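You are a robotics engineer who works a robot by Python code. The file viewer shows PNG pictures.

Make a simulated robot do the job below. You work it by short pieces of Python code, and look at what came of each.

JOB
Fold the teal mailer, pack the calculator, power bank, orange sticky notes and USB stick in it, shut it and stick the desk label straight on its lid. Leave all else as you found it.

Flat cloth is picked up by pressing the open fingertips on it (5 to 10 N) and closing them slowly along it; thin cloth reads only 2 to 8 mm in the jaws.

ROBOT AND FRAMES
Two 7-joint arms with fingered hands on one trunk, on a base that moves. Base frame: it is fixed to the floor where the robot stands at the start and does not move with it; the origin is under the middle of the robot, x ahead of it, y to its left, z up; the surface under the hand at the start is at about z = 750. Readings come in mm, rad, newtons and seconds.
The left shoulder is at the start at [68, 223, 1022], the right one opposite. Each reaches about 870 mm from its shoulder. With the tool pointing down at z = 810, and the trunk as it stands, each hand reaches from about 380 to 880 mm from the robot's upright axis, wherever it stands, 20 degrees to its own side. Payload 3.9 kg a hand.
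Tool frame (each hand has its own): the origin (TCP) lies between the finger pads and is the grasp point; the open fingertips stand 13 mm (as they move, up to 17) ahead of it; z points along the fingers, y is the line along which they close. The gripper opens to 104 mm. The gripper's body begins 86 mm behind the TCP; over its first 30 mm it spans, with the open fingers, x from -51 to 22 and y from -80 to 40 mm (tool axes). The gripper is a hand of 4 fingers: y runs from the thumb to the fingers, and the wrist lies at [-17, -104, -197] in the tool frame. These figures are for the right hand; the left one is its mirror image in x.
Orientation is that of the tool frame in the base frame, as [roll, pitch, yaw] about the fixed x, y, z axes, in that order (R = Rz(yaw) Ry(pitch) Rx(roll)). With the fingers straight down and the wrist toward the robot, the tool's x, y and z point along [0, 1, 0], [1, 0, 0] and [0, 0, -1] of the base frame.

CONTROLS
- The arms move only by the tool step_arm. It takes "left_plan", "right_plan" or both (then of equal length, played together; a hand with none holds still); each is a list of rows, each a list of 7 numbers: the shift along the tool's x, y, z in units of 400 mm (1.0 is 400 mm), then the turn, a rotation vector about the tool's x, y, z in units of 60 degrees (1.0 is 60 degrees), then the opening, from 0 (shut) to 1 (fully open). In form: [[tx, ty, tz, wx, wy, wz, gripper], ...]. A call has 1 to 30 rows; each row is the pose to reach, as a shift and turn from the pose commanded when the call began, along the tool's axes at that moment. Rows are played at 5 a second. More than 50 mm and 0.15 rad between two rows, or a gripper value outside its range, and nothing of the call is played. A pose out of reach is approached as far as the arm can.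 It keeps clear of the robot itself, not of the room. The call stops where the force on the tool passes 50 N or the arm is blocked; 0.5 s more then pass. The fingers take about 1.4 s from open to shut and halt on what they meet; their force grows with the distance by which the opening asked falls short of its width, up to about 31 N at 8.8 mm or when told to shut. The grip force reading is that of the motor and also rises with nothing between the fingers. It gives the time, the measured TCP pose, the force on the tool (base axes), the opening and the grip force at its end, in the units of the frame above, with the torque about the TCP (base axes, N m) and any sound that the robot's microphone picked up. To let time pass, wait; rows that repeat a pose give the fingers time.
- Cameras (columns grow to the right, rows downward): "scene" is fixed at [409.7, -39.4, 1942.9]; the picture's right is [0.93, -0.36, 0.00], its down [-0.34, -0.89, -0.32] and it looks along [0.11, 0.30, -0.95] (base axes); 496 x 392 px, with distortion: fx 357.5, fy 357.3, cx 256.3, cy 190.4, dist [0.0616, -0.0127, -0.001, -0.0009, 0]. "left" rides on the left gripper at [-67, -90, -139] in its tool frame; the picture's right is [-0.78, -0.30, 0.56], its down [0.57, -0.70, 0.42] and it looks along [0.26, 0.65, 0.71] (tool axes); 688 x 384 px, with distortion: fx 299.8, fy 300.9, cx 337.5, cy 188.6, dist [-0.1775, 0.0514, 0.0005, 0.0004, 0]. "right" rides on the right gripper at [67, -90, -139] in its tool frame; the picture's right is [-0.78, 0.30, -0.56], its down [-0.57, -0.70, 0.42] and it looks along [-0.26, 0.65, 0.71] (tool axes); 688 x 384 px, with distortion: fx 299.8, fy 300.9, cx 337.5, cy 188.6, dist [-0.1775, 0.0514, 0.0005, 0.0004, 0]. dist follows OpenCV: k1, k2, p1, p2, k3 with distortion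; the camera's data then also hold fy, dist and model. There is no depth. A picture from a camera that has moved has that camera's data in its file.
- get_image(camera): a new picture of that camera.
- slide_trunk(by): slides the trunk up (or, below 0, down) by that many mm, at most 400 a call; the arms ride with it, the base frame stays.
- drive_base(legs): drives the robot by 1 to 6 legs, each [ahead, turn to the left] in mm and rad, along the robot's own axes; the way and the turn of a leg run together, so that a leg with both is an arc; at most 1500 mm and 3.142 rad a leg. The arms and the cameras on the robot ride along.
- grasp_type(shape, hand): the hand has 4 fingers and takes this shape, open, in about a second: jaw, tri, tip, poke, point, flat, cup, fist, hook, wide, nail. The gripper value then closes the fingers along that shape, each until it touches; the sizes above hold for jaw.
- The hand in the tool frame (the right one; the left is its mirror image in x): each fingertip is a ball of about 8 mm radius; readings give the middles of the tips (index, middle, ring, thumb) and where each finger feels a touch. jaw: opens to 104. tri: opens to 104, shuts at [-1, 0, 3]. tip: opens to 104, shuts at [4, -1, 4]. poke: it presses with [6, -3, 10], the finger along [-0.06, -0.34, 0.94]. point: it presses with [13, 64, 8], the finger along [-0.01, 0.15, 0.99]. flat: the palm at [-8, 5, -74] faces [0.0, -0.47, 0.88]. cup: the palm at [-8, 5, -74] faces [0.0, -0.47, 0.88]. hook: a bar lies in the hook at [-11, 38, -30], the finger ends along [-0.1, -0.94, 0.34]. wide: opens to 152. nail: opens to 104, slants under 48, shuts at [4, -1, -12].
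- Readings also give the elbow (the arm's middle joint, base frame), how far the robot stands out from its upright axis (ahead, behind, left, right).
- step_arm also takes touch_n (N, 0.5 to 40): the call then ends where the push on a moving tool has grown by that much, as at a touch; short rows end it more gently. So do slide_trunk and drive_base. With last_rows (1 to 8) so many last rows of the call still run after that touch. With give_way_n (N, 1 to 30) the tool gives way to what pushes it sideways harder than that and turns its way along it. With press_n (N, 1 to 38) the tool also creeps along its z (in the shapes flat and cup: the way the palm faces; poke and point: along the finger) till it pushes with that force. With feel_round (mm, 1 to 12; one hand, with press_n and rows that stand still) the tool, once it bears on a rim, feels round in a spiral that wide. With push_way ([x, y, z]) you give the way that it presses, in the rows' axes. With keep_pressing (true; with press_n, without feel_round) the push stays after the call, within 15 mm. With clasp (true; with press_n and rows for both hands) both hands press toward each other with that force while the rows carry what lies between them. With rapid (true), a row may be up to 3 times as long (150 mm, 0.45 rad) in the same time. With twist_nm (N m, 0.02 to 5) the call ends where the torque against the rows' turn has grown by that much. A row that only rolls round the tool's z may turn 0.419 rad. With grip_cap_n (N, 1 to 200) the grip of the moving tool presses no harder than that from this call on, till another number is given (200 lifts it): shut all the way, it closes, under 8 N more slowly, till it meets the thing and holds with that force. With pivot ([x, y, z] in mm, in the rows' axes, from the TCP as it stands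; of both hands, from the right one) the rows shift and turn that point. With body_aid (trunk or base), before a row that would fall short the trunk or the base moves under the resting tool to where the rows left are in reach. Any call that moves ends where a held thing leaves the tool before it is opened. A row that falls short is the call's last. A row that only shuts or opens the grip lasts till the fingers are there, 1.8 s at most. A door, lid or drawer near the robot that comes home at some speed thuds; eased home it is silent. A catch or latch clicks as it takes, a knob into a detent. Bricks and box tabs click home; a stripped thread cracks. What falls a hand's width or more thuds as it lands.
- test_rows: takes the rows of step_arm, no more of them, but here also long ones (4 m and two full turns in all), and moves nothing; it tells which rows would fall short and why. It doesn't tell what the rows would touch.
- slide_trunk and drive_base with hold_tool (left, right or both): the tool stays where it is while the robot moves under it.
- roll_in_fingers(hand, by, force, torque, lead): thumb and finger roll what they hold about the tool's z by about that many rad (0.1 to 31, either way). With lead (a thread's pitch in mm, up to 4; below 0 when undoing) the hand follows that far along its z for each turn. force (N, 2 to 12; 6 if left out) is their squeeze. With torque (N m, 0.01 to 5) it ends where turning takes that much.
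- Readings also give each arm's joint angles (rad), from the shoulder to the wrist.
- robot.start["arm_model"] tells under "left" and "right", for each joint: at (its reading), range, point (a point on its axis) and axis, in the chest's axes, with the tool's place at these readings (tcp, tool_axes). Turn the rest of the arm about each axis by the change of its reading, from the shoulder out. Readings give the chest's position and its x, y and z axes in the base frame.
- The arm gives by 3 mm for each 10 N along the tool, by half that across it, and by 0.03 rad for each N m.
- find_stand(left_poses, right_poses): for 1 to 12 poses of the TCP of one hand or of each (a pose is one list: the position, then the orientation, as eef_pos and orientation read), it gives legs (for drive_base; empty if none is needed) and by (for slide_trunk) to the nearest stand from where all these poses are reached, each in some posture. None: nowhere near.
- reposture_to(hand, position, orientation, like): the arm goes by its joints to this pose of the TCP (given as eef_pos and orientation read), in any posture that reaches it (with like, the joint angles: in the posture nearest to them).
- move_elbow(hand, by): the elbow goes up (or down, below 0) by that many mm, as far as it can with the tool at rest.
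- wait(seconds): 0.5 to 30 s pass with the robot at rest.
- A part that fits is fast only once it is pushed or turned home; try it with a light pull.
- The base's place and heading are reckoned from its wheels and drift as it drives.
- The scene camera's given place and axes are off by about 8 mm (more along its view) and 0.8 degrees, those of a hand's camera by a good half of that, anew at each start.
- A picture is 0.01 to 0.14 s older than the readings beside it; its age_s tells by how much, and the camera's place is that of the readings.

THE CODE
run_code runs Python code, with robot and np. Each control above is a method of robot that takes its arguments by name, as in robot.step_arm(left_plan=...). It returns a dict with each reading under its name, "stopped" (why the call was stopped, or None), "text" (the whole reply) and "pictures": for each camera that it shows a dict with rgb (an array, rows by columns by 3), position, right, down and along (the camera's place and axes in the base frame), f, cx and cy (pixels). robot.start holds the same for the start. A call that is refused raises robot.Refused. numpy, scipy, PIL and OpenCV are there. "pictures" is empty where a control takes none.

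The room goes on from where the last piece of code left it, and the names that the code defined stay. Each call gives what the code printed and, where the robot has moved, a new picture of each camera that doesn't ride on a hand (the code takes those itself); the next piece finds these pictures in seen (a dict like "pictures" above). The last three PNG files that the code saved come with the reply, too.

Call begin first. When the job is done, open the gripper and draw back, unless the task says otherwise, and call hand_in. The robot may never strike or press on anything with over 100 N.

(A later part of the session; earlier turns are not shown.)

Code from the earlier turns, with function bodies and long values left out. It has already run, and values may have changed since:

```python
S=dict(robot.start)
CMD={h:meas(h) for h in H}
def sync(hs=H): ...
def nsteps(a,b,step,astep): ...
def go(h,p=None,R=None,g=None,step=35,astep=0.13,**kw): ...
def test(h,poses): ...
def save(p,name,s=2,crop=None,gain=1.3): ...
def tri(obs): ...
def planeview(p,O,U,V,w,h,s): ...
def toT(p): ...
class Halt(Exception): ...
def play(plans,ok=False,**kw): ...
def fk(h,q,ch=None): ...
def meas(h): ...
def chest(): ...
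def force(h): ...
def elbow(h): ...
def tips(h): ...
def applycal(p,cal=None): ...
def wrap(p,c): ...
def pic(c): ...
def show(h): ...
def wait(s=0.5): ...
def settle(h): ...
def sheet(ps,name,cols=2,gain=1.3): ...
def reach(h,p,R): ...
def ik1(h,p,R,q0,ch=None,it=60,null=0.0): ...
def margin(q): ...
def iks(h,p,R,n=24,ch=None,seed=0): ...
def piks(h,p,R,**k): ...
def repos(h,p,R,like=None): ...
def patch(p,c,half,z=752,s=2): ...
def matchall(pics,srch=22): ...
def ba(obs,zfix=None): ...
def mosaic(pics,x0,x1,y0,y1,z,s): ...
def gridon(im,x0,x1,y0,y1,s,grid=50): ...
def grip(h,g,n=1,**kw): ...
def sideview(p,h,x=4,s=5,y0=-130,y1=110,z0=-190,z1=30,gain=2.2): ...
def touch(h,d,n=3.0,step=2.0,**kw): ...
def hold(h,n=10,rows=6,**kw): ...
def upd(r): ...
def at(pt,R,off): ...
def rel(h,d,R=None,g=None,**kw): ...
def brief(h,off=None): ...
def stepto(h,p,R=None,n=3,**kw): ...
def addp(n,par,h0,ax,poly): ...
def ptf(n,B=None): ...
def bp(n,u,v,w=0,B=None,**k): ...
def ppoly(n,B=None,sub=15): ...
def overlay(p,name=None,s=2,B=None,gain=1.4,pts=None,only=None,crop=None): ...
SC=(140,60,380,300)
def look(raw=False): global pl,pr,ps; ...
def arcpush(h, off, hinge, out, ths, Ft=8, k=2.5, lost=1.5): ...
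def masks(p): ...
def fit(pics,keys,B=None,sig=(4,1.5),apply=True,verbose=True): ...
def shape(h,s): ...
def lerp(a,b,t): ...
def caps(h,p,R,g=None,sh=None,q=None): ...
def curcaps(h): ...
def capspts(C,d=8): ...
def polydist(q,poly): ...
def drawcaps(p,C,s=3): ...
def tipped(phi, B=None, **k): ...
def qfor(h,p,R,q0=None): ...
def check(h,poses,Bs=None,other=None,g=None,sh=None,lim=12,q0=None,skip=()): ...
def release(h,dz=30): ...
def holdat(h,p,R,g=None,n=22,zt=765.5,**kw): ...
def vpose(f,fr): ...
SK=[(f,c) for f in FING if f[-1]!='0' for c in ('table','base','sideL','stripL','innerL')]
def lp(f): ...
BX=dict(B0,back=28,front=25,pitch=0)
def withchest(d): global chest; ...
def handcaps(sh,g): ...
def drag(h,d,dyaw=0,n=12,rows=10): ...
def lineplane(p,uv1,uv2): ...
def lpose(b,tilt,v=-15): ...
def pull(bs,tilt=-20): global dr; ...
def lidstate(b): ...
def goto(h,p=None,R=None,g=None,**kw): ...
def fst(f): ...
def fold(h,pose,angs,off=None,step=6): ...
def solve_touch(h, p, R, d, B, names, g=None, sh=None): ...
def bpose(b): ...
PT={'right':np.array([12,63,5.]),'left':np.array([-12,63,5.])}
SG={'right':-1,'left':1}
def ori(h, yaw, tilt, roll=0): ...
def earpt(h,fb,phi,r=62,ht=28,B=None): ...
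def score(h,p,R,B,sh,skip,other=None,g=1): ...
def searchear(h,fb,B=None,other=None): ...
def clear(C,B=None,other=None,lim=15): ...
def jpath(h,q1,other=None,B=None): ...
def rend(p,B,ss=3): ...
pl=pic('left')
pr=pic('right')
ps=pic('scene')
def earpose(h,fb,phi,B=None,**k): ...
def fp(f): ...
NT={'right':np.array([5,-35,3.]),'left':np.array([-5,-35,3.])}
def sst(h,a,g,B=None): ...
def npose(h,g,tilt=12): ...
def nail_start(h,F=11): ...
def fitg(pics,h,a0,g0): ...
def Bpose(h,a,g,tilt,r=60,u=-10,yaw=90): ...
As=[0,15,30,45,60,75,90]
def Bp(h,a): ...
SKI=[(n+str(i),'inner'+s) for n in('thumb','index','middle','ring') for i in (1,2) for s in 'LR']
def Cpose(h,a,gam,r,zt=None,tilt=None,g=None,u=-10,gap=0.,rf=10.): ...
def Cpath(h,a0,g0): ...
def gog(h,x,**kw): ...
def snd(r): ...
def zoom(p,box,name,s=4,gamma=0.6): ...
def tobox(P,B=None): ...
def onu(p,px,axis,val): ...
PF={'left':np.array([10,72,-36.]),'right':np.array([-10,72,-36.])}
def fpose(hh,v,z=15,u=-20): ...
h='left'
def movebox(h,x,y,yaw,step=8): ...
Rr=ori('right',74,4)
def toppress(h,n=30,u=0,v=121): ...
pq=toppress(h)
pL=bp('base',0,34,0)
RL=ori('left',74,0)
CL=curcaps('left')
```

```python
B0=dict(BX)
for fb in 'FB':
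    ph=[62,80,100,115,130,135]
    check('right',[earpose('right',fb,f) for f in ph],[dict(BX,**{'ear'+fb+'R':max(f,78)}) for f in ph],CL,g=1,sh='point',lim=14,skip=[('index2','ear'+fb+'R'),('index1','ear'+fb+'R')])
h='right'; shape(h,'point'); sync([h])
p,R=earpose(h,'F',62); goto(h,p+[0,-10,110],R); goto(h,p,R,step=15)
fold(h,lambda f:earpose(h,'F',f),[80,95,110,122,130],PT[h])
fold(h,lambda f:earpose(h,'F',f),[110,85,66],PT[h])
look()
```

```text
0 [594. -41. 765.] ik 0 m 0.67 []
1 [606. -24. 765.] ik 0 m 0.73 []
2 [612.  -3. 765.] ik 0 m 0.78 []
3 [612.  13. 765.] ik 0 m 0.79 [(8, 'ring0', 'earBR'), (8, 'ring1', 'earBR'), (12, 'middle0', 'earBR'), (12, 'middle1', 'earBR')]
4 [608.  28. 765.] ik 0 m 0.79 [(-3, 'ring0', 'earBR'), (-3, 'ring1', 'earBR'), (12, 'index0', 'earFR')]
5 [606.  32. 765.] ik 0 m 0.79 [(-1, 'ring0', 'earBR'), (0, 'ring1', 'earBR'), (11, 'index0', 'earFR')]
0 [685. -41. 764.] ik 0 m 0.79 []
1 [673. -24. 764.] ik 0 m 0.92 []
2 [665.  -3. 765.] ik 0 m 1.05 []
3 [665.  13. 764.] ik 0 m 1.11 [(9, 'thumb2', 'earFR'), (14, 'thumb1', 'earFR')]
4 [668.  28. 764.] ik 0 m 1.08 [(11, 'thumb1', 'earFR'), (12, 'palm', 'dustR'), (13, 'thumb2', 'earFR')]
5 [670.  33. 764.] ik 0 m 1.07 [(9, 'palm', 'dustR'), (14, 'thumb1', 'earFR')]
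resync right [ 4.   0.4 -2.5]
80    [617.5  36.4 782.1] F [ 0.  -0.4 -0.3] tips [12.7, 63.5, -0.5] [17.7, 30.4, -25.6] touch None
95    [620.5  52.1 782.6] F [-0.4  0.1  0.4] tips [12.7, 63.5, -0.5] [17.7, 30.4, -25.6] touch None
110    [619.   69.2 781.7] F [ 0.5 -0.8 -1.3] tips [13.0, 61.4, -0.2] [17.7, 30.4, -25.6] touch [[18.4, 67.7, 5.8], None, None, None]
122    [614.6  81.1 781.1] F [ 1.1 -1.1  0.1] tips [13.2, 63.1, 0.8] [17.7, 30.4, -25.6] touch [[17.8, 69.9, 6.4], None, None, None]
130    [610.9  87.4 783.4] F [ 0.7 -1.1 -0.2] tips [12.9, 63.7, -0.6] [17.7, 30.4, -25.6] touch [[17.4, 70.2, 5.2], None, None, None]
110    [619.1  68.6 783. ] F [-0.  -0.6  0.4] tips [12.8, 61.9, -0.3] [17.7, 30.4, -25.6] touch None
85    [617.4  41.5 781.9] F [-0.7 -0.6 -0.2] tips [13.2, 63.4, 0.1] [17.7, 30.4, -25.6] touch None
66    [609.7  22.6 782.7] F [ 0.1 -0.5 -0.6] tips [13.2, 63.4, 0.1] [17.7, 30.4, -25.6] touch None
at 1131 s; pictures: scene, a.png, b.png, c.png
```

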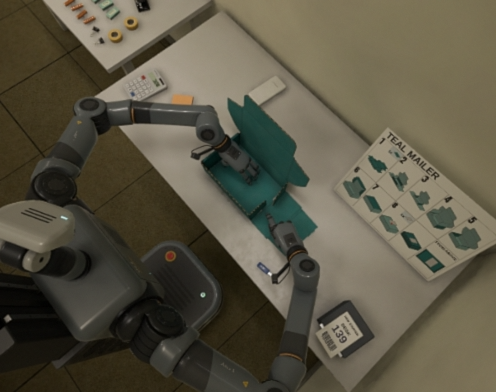

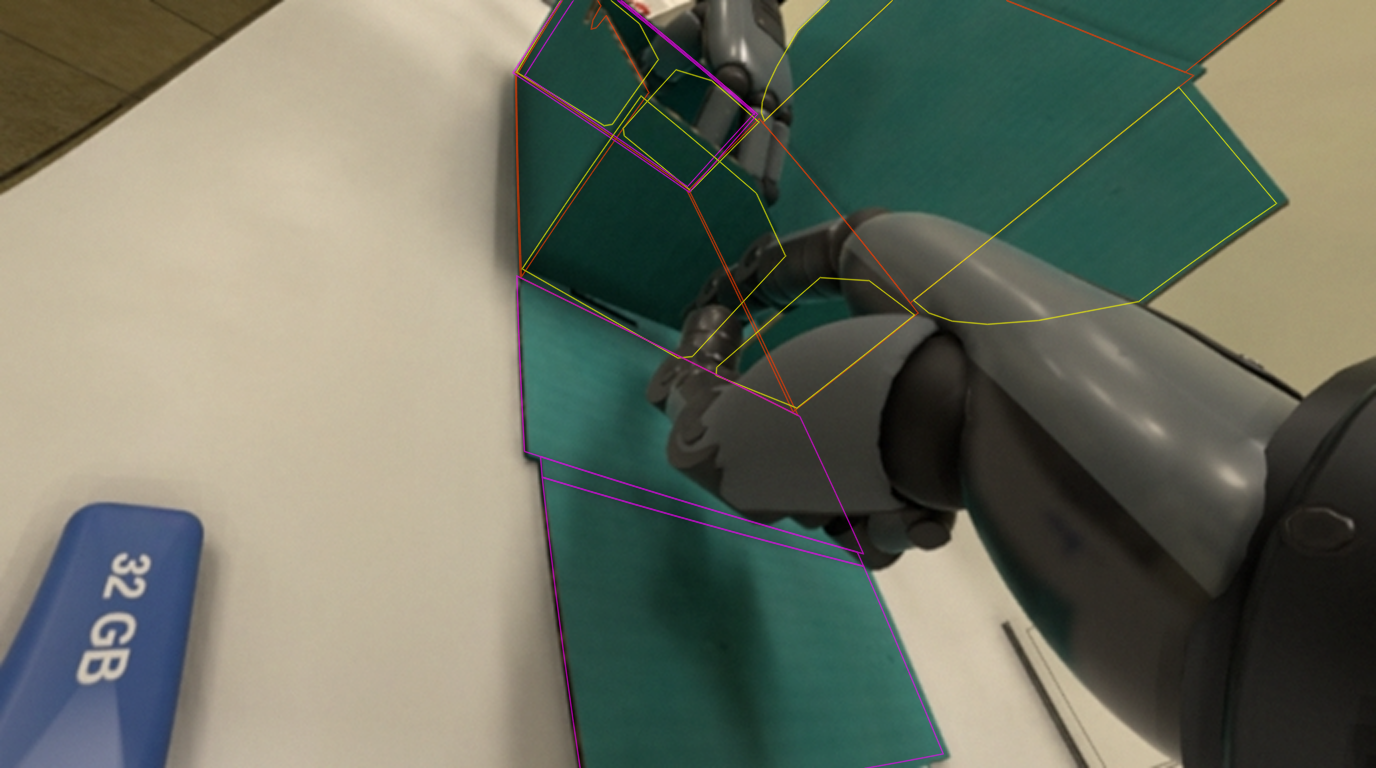

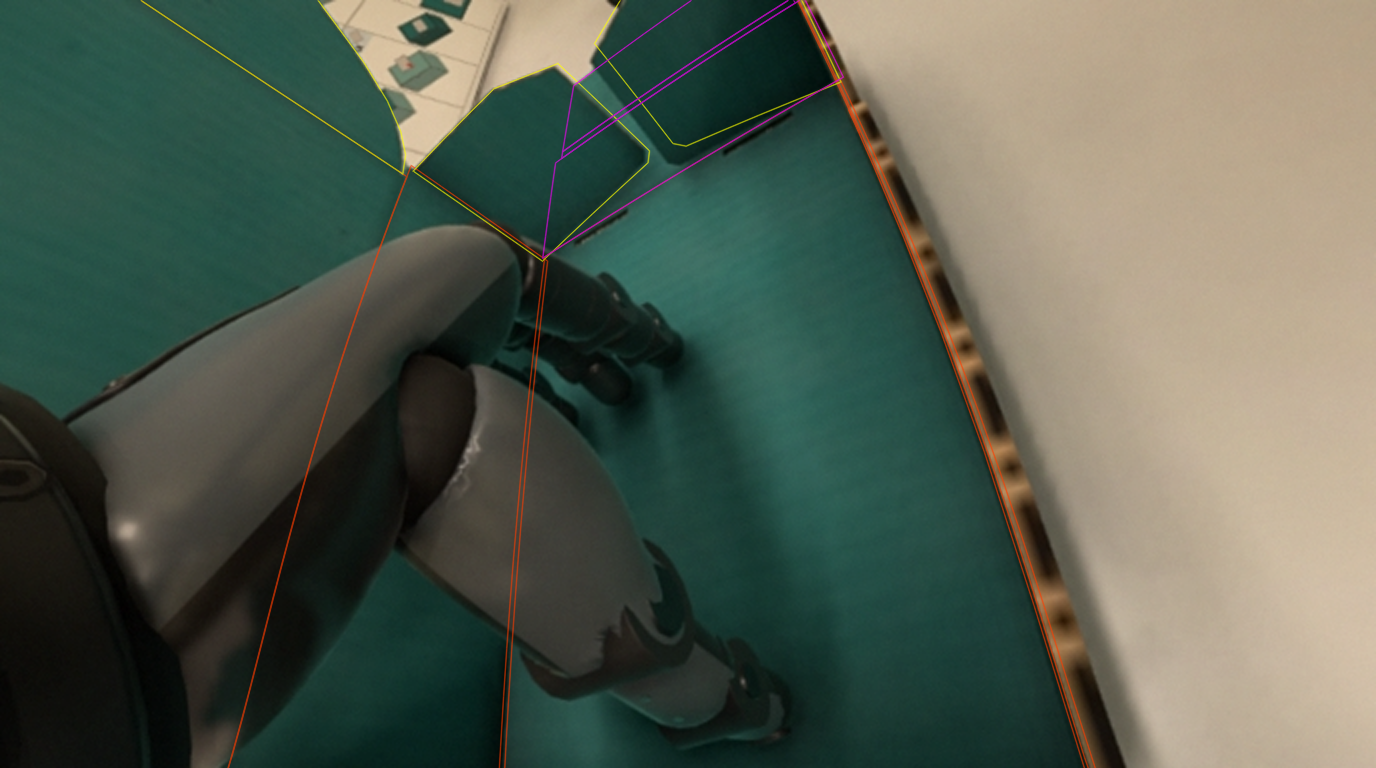

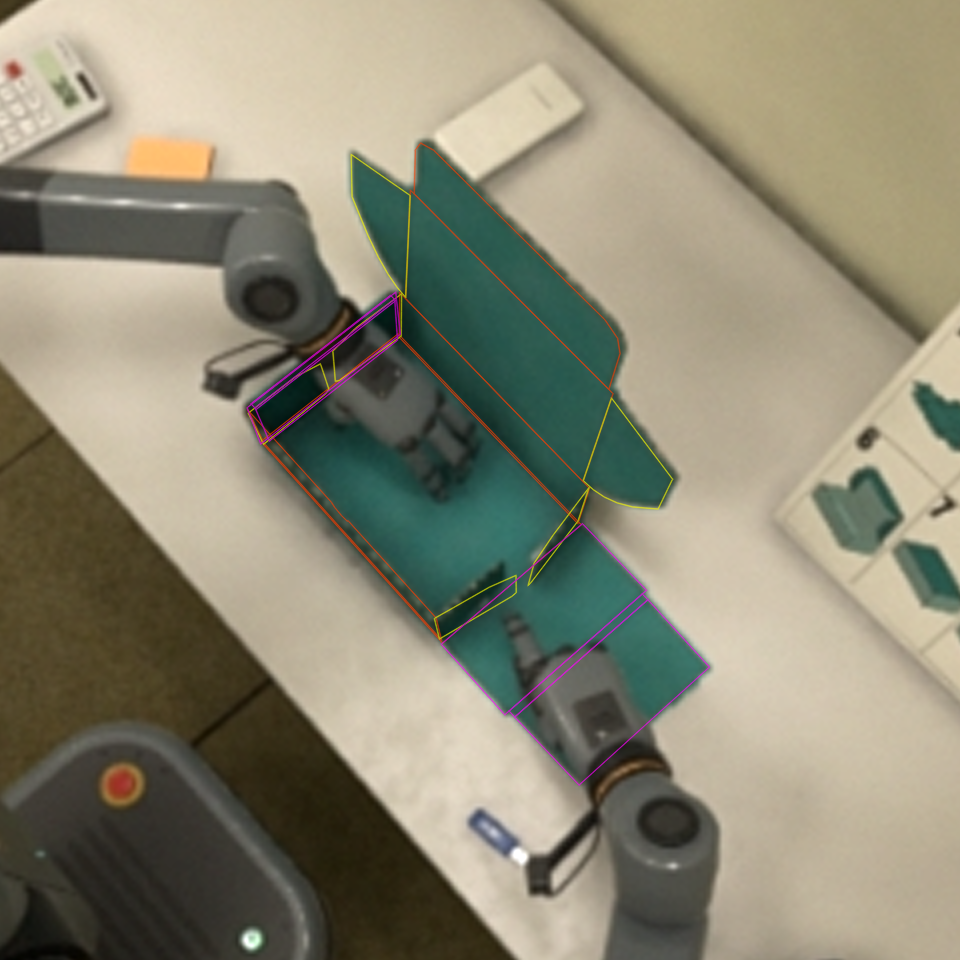

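```python
BX['earFR']=91
p,R=earpose(h,'B',62); goto(h,CMD[h][0]+[0,-15,12]); goto(h,p+[0,-10,12],R,step=15); goto(h,p,R)
fold(h,lambda f:earpose(h,'B',f),[80,95,110,122,130],PT[h])
fold(h,lambda f:earpose(h,'B',f),[110,85,66],PT[h])
goto(h,CMD[h][0]+[-20,-30,70],ori(h,80,14))
look()
B=fit([pl,pr,ps],['x','y','yaw','earFR','earBR'],B=dict(BX,earBR=90),sig=(3,1.2))
overlay(pr,'a.png'); overlay(pl,'b.png'); overlay(ps,'c.png',s=4,crop=SC)
```

```text
resync right [ 1.  -3.1  1.5]
80    [664.   37.4 782.8] F [-0.3 -0.1 -0.5] tips [13.2, 63.4, 0.1] [17.7, 30.4, -25.6] touch None
95    [660.9  55.1 782.5] F [ 0.1 -0.3 -0.8] tips [13.2, 63.4, 0.1] [17.7, 30.4, -25.6] touch None
110    [660.7  71.8 783.4] F [-0.1 -0.5  0.6] tips [13.2, 63.4, 0.1] [17.7, 30.4, -25.6] touch [[9.2, 69.7, 6.1], None, None, None]
122    [663.7  82.9 783.4] F [-1.3 -0.4  0.2] tips [13.2, 63.4, 0.1] [17.7, 30.4, -25.6] touch [[8.8, 69.3, 5.7], None, None, None]
130    [669.5  91.3 781.3] F [-0.1 -0.1 -0.2] tips [13.2, 63.4, 0.1] [17.7, 30.4, -25.6] touch [[8.8, 69.4, 5.6], None, None, None]
110    [662.1  71.2 782.5] F [ 0.2 -0.1  0.3] tips [13.2, 63.4, 0.1] [17.7, 30.4, -25.6] touch None
85    [663.  45. 783.] F [-0.8 -0.1  0.4] tips [13.2, 63.4, 0.1] [17.7, 30.4, -25.6] touch None
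66    [669.6  25.5 783.4] F [0.3 0.2 0.3] tips [13.2, 63.4, 0.1] [17.7, 30.4, -25.6] touch None
{'x': np.float64(640.8), 'y': np.float64(177.3), 'yaw': np.float64(-0.3), 'earFR': np.float64(89.5), 'earBR': np.float64(94.7)} sens [8.9 5.8 8.2 0.6 1.7]
at 1151 s; pictures: scene, a.png, b.png, c.png
```

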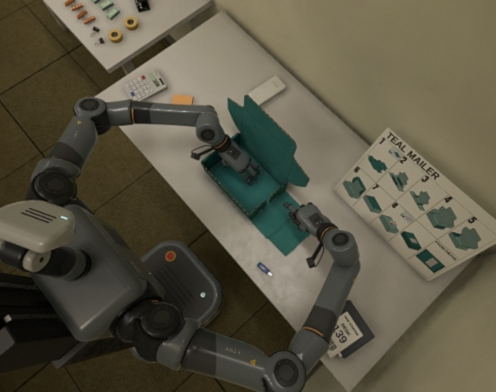

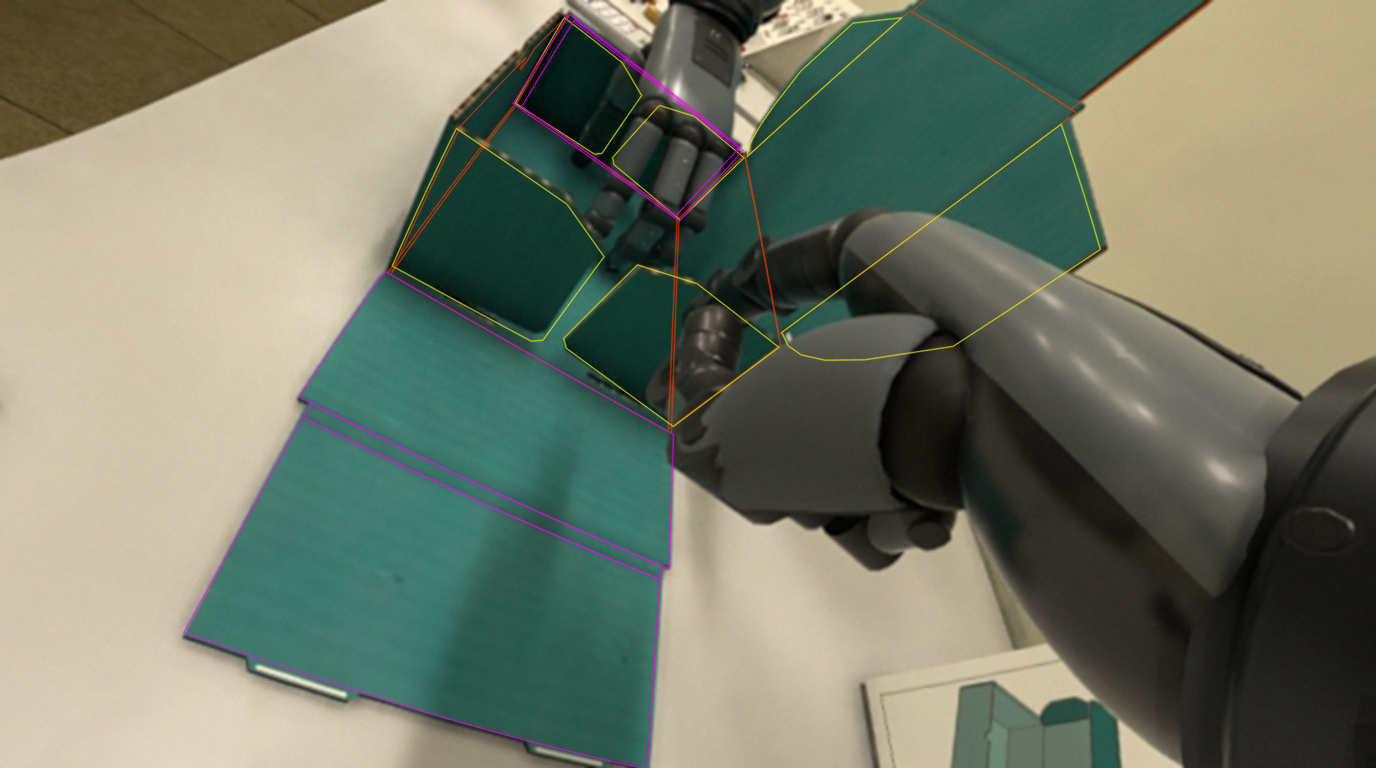

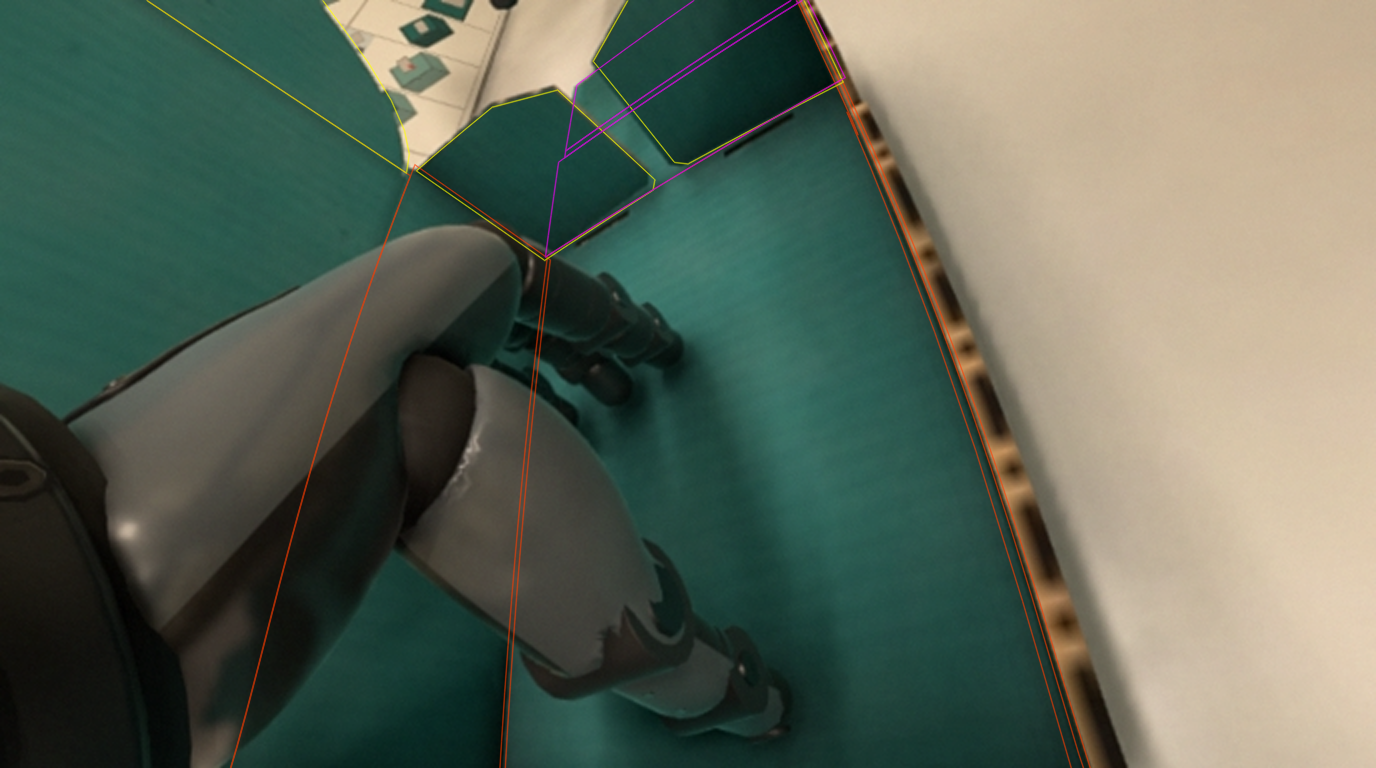

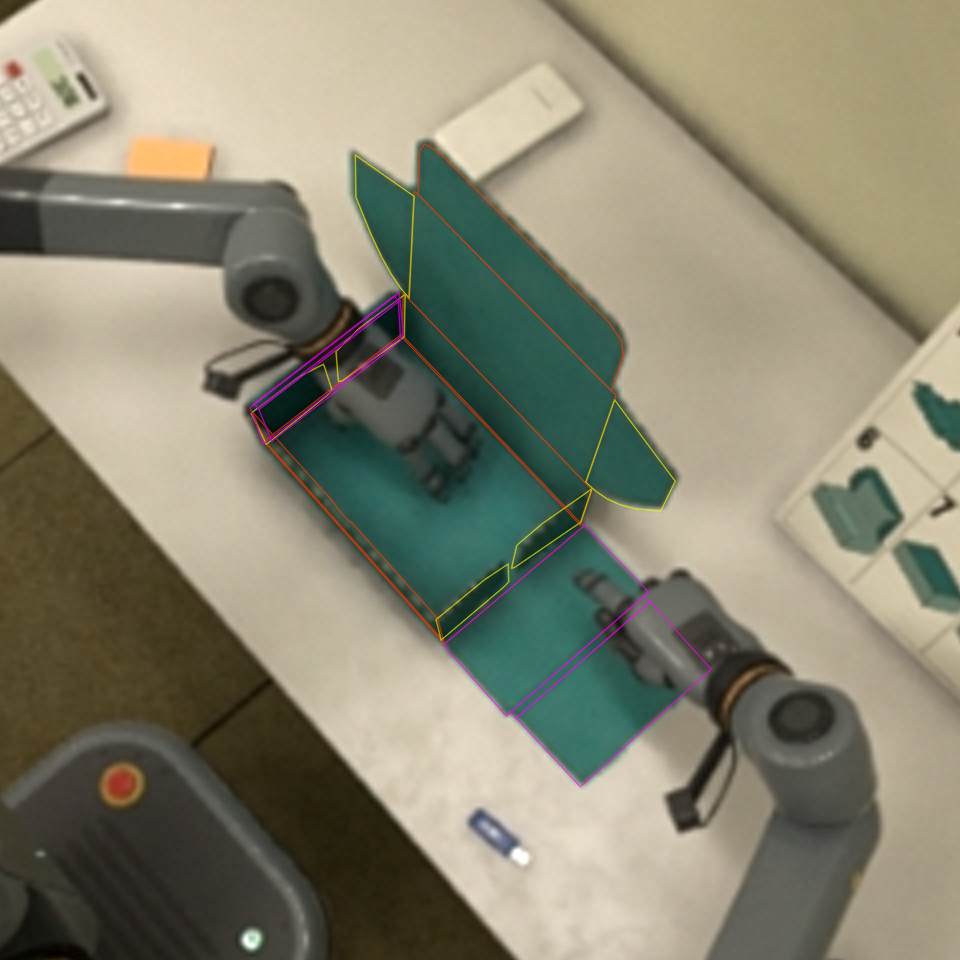

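```python
BX.update(x=640.2,y=178,yaw=-0.2); B0=dict(BX)
shape(h,'nail'); sync([h]); grip(h,0.55,1,verbose=False,grip_cap_n=200)
angs=[0,20,50,80,104]
q=check(h,[npose(h,g) for g in angs],[sst(h,0,g) for g in angs],curcaps('left'),g=0.55,lim=45,skip=[(n+str(i),k) for n in('thumb','index','middle','ring') for i in (0,1,2) for k in ('table','innerR','sideR','stripR')])
print(test(h,[npose(h,g) for g in angs]).split('\n')[0]); show(h)
p,R=npose(h,0); q,e=qfor(h,p,R); print(q.round(2),fk(h,q)[2][3].round())
q=check(h,[Bp(h,a) for a in As],[sst(h,a,np.interp(a,[0,90],[58,32]),BX) for a in As],curcaps('left'),g=0.02,sh='jaw',lim=30,skip=SKI)
```

```text
0 [652. -83. 761.] ik 0 m 1.07 [(20, 'j6', 'dispenser')]
1 [652. -78. 789.] ik 0 m 1.03 [(40, 'j6', 'dispenser')]
2 [652. -54. 824.] ik 0 m 0.97 []
3 [653. -17. 843.] ik 0 m 0.92 [(29, 'palm', 'dustR'), (33, 'ring0', 'dustR'), (33, 'ring1', 'dustR'), (37, 'index1', 'earBR'), (38, 'index2', 'earBR'), (45, 'index1', 'earFR'), (45, 'index2', 'earFR')]
4 [653.  17. 843.] ik 0 m 0.89 [(23, 'index2', 'earBR'), (28, 'index1', 'earBR'), (29, 'palm', 'dustR'), (32, 'index2', 'earFR'), (33, 'ring0', 'dustR'), (33, 'ring1', 'dustR'), (41, 'ring2', 'dustR')]
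every row is in reach
right t 1155.5 pos [662.8 -64.4 834.3] err [ 0.1 -0.   0. ] aerr 0.000 F [0.  0.4 0.1] w 57.9 gf 0.0 elb [ 333. -315. 1056.]
[ 0.82  1.34 -1.23  1.44 -0.59  0.89  1.52] [ 319. -320. 1036.]
0 [629. -68. 808.] ik 0 m 0.82 [(13, 'j6', 'dispenser'), (25, 'thumb0', 'innerR')]
1 [629. -54. 836.] ik 0 m 0.88 [(26, 'thumb0', 'innerR')]
2 [629. -34. 860.] ik 0 m 0.90 [(26, 'thumb0', 'innerR'), (29, 'index0', 'innerR'), (29, 'middle0', 'innerR')]
3 [630.  -8. 879.] ik 0 m 0.90 [(27, 'thumb0', 'innerR'), (28, 'index0', 'innerR'), (28, 'middle0', 'innerR'), (30, 'ring0', 'innerR')]
4 [630.  22. 891.] ik 0 m 0.89 [(27, 'index0', 'innerR'), (27, 'middle0', 'innerR'), (28, 'thumb0', 'innerR'), (29, 'ring0', 'innerR')]
5 [630.  54. 896.] ik 0 m 0.85 [(26, 'index0', 'innerR'), (26, 'middle0', 'innerR'), (28, 'ring0', 'innerR'), (29, 'thumb0', 'innerR')]
6 [630.  88. 894.] ik 0 m 0.72 [(25, 'index0', 'innerR'), (25, 'middle0', 'innerR'), (27, 'ring0', 'innerR')]
at 1156 s; pictures: scene
```

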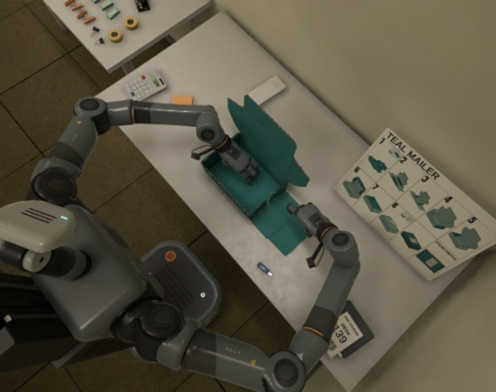

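```python
out=nail_start(h,F=11)
hg=bp('base',0,-210.5,-1.25)
print(out,hg,force('left'))
ok=arcpush(h,NT[h],hg,out,[1,2,3.5,5,7,10,14,18],Ft=12)
look()
```

```text
STOPPED: stopped in row 14 (right hand): the force on the tool changed by as much as was asked; the commanded pose now lies on the row's line, as far along as the tool got
   [ 639.3 -124.1  749.8] F [-0.2 -0.2  1.4] tips [9.8, 34.3, -4.4] [0.3, -37.4, -7.2] touch [None, None, None, [4.6, -35.9, 3.1]]
   [ 638.1 -121.6  751.7] F [ 1.1 -0.7  3.3] tips [9.8, 34.3, -4.4] [0.3, -38.7, -6.8] touch [None, None, None, [4.5, -35.6, 3.6]]
   [ 639.1 -120.1  750.9] F [ 0.1 -1.7  2.6] tips [9.8, 34.3, -4.4] [1.3, -37.5, -7.4] touch [None, None, None, [6.0, -35.9, 2.9]]
   [ 638.8 -118.   750.8] F [-1.2 -0.7  5.3] tips [9.8, 34.3, -4.4] [-0.7, -36.8, -7.3] touch [None, None, None, [5.1, -36.7, 3.7]]
   [ 639.  -116.6  750.4] F [-0.3 -1.8  3.4] tips [9.8, 34.3, -4.4] [-1.1, -37.7, -7.1] touch [None, None, None, [4.5, -36.5, 3.7]]
   [ 638.3 -115.   751.2] F [-0.1 -4.6  3.2] tips [9.8, 34.3, -4.4] [-1.1, -37.7, -7.1] touch [None, None, None, [3.5, -35.9, 1.6]]
   [ 638.3 -114.8  751.1] F [-0.4 -7.5  3.7] tips [9.8, 34.3, -4.4] [-1.1, -37.7, -7.1] touch [None, None, None, [2.1, -35.6, 2.0]]
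   [ 638.  -114.4  751.4] F [ -0.4 -10.    3.6] tips [9.8, 34.3, -4.4] [-1.1, -37.7, -7.1] touch [None, None, None, [3.6, -35.6, 1.3]]
   [ 638.1 -113.4  750.5] F [ -0.5 -12.7   3. ] tips [9.8, 34.3, -4.4] [-1.1, -37.7, -7.1] touch [None, None, None, [3.7, -36.7, 1.9]]
[-0.003 -1.     0.   ] [639.465 -32.499 751.25 ] [-2.124  6.026 27.6  ]
th 1 r 75.7 | meas th 0.2 r 82.6 Fr 13.1 Ft -0.6 [None, None, None, [3.8, -35.9, 1.9]]
th 2 r 76.1 | meas th 2.3 r 83.1 Fr 12.3 Ft 1.0 [None, None, None, [4.2, -36.0, 3.4]]
th 4 r 76.3 | meas th 2.9 r 82.3 Fr 12.1 Ft -0.4 [None, None, None, [3.7, -36.0, 3.0]]
th 5 r 76.3 | meas th 4.7 r 83.6 Fr 14.8 Ft -0.9 [None, None, None, [4.1, -36.1, 1.4]]
th 7 r 77.5 | meas th 7.0 r 83.1 Fr 12.2 Ft -0.7 [None, None, None, [5.5, -36.1, 2.0]]
th 10 r 77.5 | meas th 9.0 r 82.9 Fr 10.7 Ft -0.1 [None, None, None, [5.0, -36.2, 3.3]]
th 14 r 77.0 | meas th 13.3 r 82.7 Fr 10.8 Ft -1.6 [None, None, None, [5.8, -36.3, 3.4]]
th 18 r 76.6 | meas th 16.8 r 83.5 Fr 11.4 Ft -1.6 [None, None, None, [5.1, -36.1, 3.1]]
at 1183 s; pictures: scene, a.png, b.png, c.png
```

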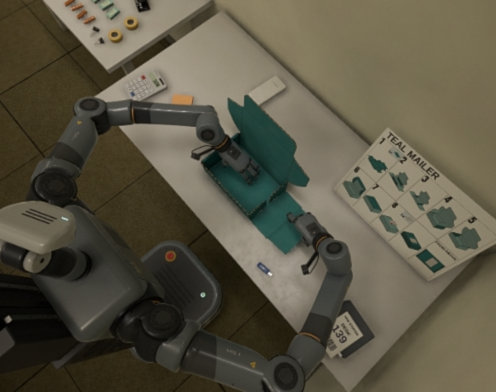

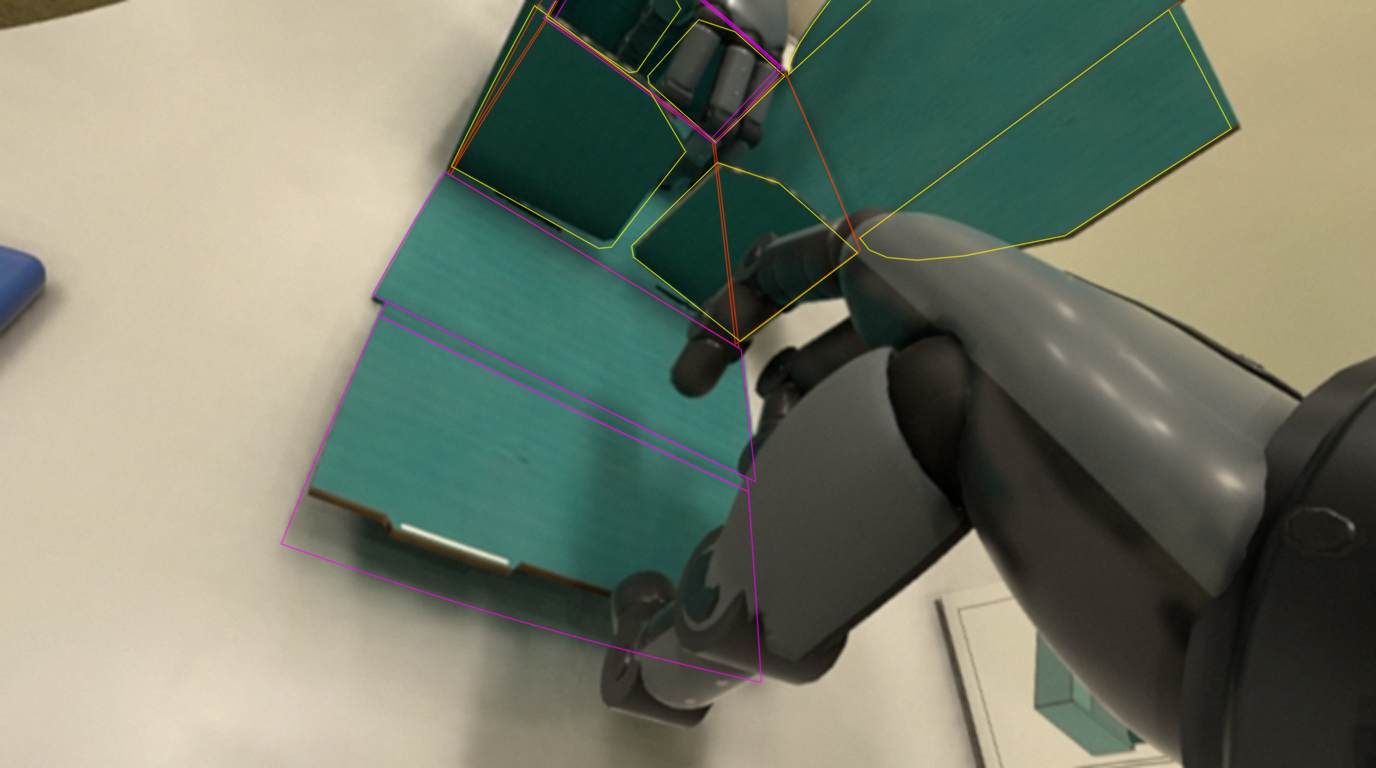

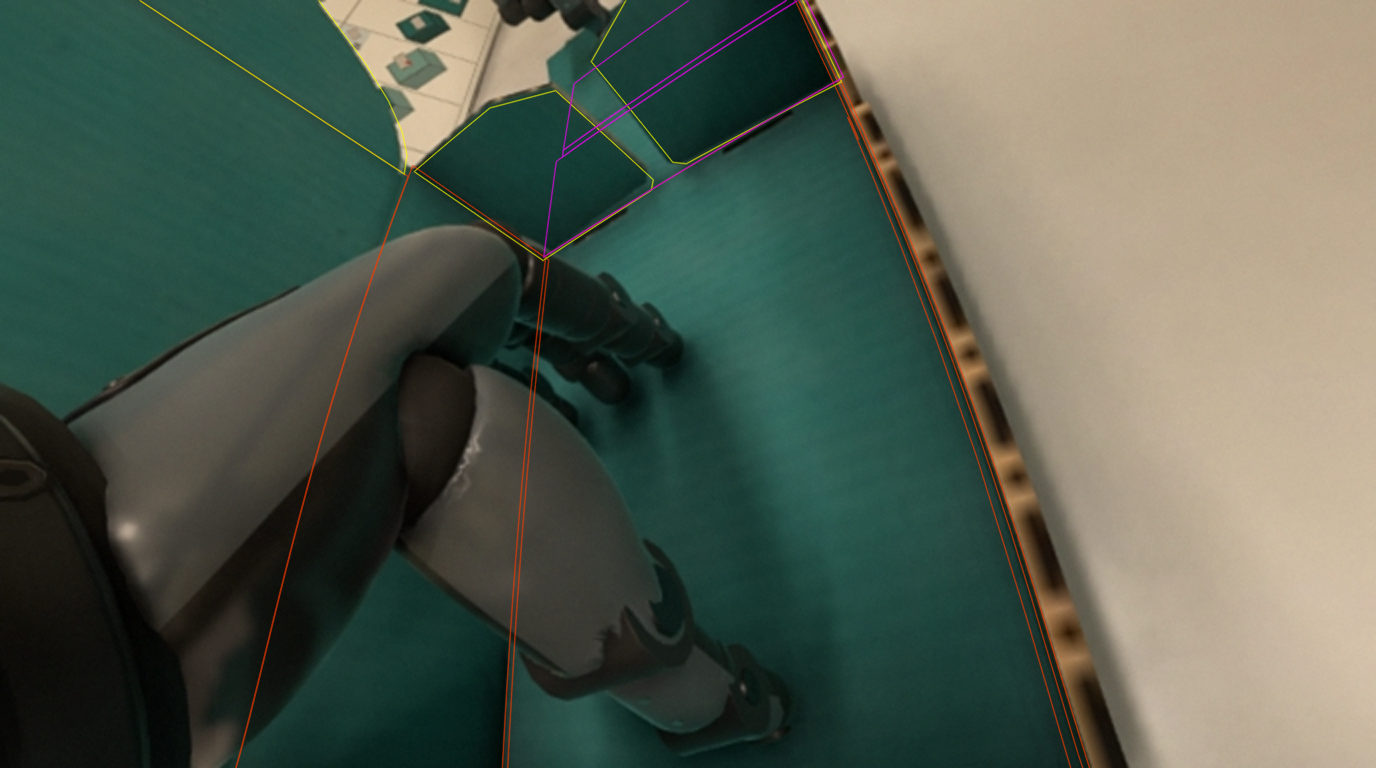

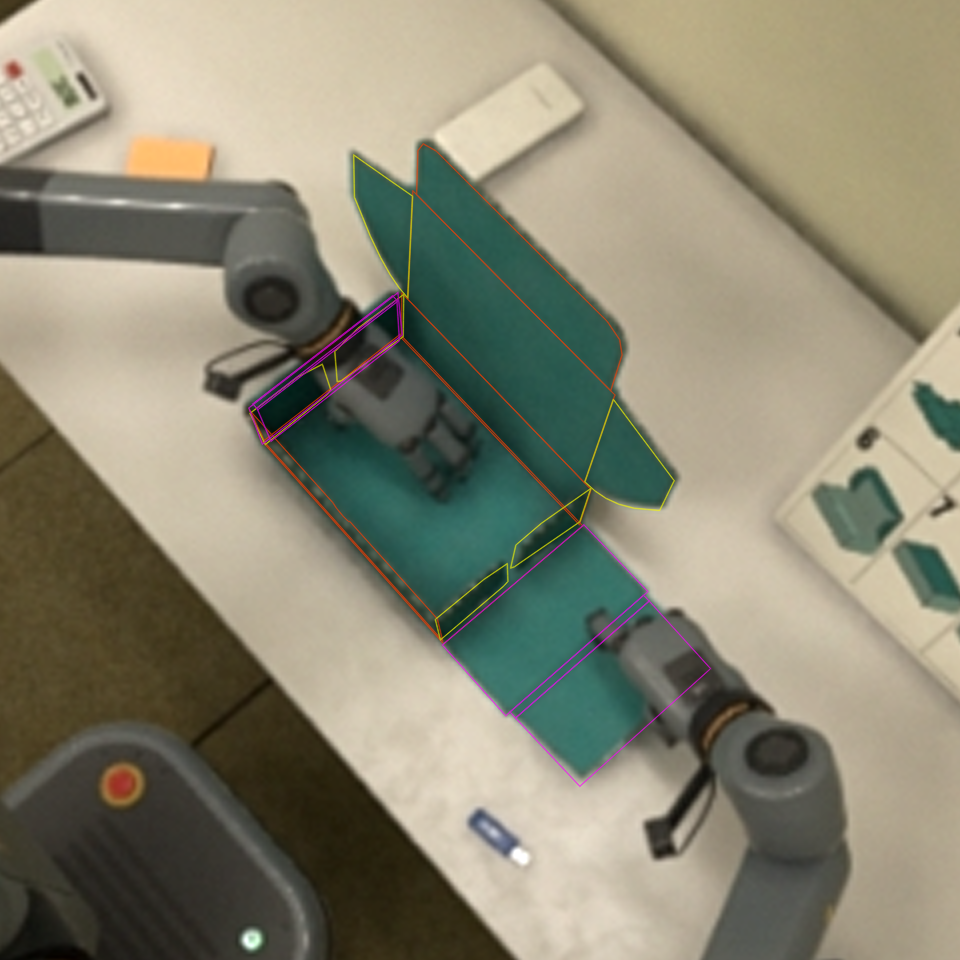

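```python
ok=arcpush(h,NT[h],hg,out,list(range(23,105,5)),Ft=11)
if ok:
    ok=arcpush(h,NT[h],hg,out,[96,88,80,72,64,56,50],Ft=8,lost=0.5)
    rel(h,out*14+np.array([0,0,2.]),step=8,verbose=False); wait(0.5); brief(h)
    shape(h,'jaw'); 
    rel(h,[0,0,30],step=15,verbose=False); wait(0.5); show(h)
look()
a,g=fitg([pl,pr,ps],h,0,56); print(a,g); BX.update(sst(h,a,g,BX))
overlay(pr,'a.png'); overlay(pl,'b.png'); overlay(ps,'c.png',s=4,crop=SC)
```

```text
th 23 r 76.6 | meas th 23.0 r 83.2 Fr 13.4 Ft -1.9 [None, None, None, [4.6, -36.0, 2.9]]
th 28 r 77.5 | meas th 27.2 r 83.5 Fr 11.5 Ft -1.3 [None, None, None, [4.7, -35.7, 3.4]]
th 33 r 77.7 | meas th 32.2 r 83.2 Fr 12.0 Ft -2.2 [None, None, None, [5.4, -35.9, 3.1]]
th 38 r 78.1 | meas th 37.2 r 82.7 Fr 11.5 Ft -1.5 [None, None, None, [5.2, -35.0, 2.7]]
th 43 r 78.3 | meas th 42.0 r 83.5 Fr 11.5 Ft -1.5 [None, None, None, [5.6, -36.4, 3.7]]
th 48 r 78.6 | meas th 47.8 r 83.1 Fr 10.9 Ft -1.9 [None, None, None, [6.3, -35.4, 3.4]]
th 53 r 78.5 | meas th 52.0 r 83.6 Fr 9.5 Ft -0.9 [None, None, None, [5.1, -33.8, 3.2]]
th 58 r 77.9 | meas th 57.0 r 83.1 Fr 8.7 Ft -1.3 [None, None, None, [5.2, -35.7, 2.8]]
th 63 r 77.0 | meas th 63.5 r 82.9 Fr 11.7 Ft -1.4 [None, None, None, [4.8, -35.0, 2.5]]
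th 68 r 77.3 | meas th 67.9 r 82.4 Fr 9.6 Ft -1.4 [None, None, None, [5.0, -35.1, 2.1]]
th 73 r 76.7 | meas th 73.5 r 82.1 Fr 9.8 Ft -0.6 [None, None, None, [5.7, -33.1, 3.3]]
th 78 r 76.2 | meas th 77.8 r 82.3 Fr 9.8 Ft -1.4 [None, None, None, [5.6, -34.9, 2.8]]
th 83 r 75.8 | meas th 83.5 r 81.6 Fr 8.7 Ft -1.0 [None, None, None, [4.9, -35.2, 3.3]]
th 88 r 74.8 | meas th 88.5 r 80.0 Fr 8.4 Ft 0.1 [None, None, None, [4.8, -33.9, 2.9]]
th 93 r 73.8 | meas th 93.3 r 79.9 Fr 7.2 Ft -0.7 [None, None, None, [5.8, -35.3, 3.7]]
th 98 r 72.3 | meas th 98.9 r 79.4 Fr 9.0 Ft -0.9 [None, None, None, [4.7, -34.0, 2.3]]
th 103 r 71.5 | meas th 103.1 r 77.8 Fr 10.3 Ft -0.6 [None, None, None, [5.7, -36.1, 1.8]]
th 96 r 71.5 | meas th 96.8 r 78.1 Fr 10.5 Ft -0.6 [None, None, None, [5.2, -39.7, 1.9]]
th 88 r 72.5 | meas th 87.3 r 77.3 Fr 9.8 Ft -1.5 [None, None, None, [2.9, -46.1, -0.1]]
th 80 r 73.2 | meas th 79.1 r 77.5 Fr 6.9 Ft -1.6 [None, None, None, [4.7, -47.4, 0.2]]
th 72 r 72.7 | meas th 71.5 r 76.7 Fr 5.1 Ft -0.7 [None, None, None, [3.9, -48.2, 0.9]]
th 64 r 71.6 | meas th 64.0 r 76.6 Fr 6.6 Ft -0.3 [None, None, None, [3.7, -49.6, 2.1]]
th 56 r 71.0 | meas th 55.2 r 74.7 Fr 6.9 Ft -0.5 [None, None, None, [2.5, -50.4, 1.9]]
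th 50 r 70.6 | meas th 50.3 r 74.1 Fr 7.3 Ft -0.7 [None, None, None, [2.5, -49.3, 1.7]]
   [651.5 -60.3 818.1] F [ 0.2 -1.  -0.4] tips [9.8, 34.3, -4.4] [-0.7, -38.6, -7.1] touch None
right t 1213.4 pos [651.2 -59.5 847.5] err [-1.2  0.9  0.1] aerr 0.002 F [0.6 0.1 0.3] w 101.9 gf 0.0 elb [ 321. -324. 1080.]
-0.12042236328125 54.691802978515625
at 1214 s; pictures: scene, a.png, b.png, c.png
```

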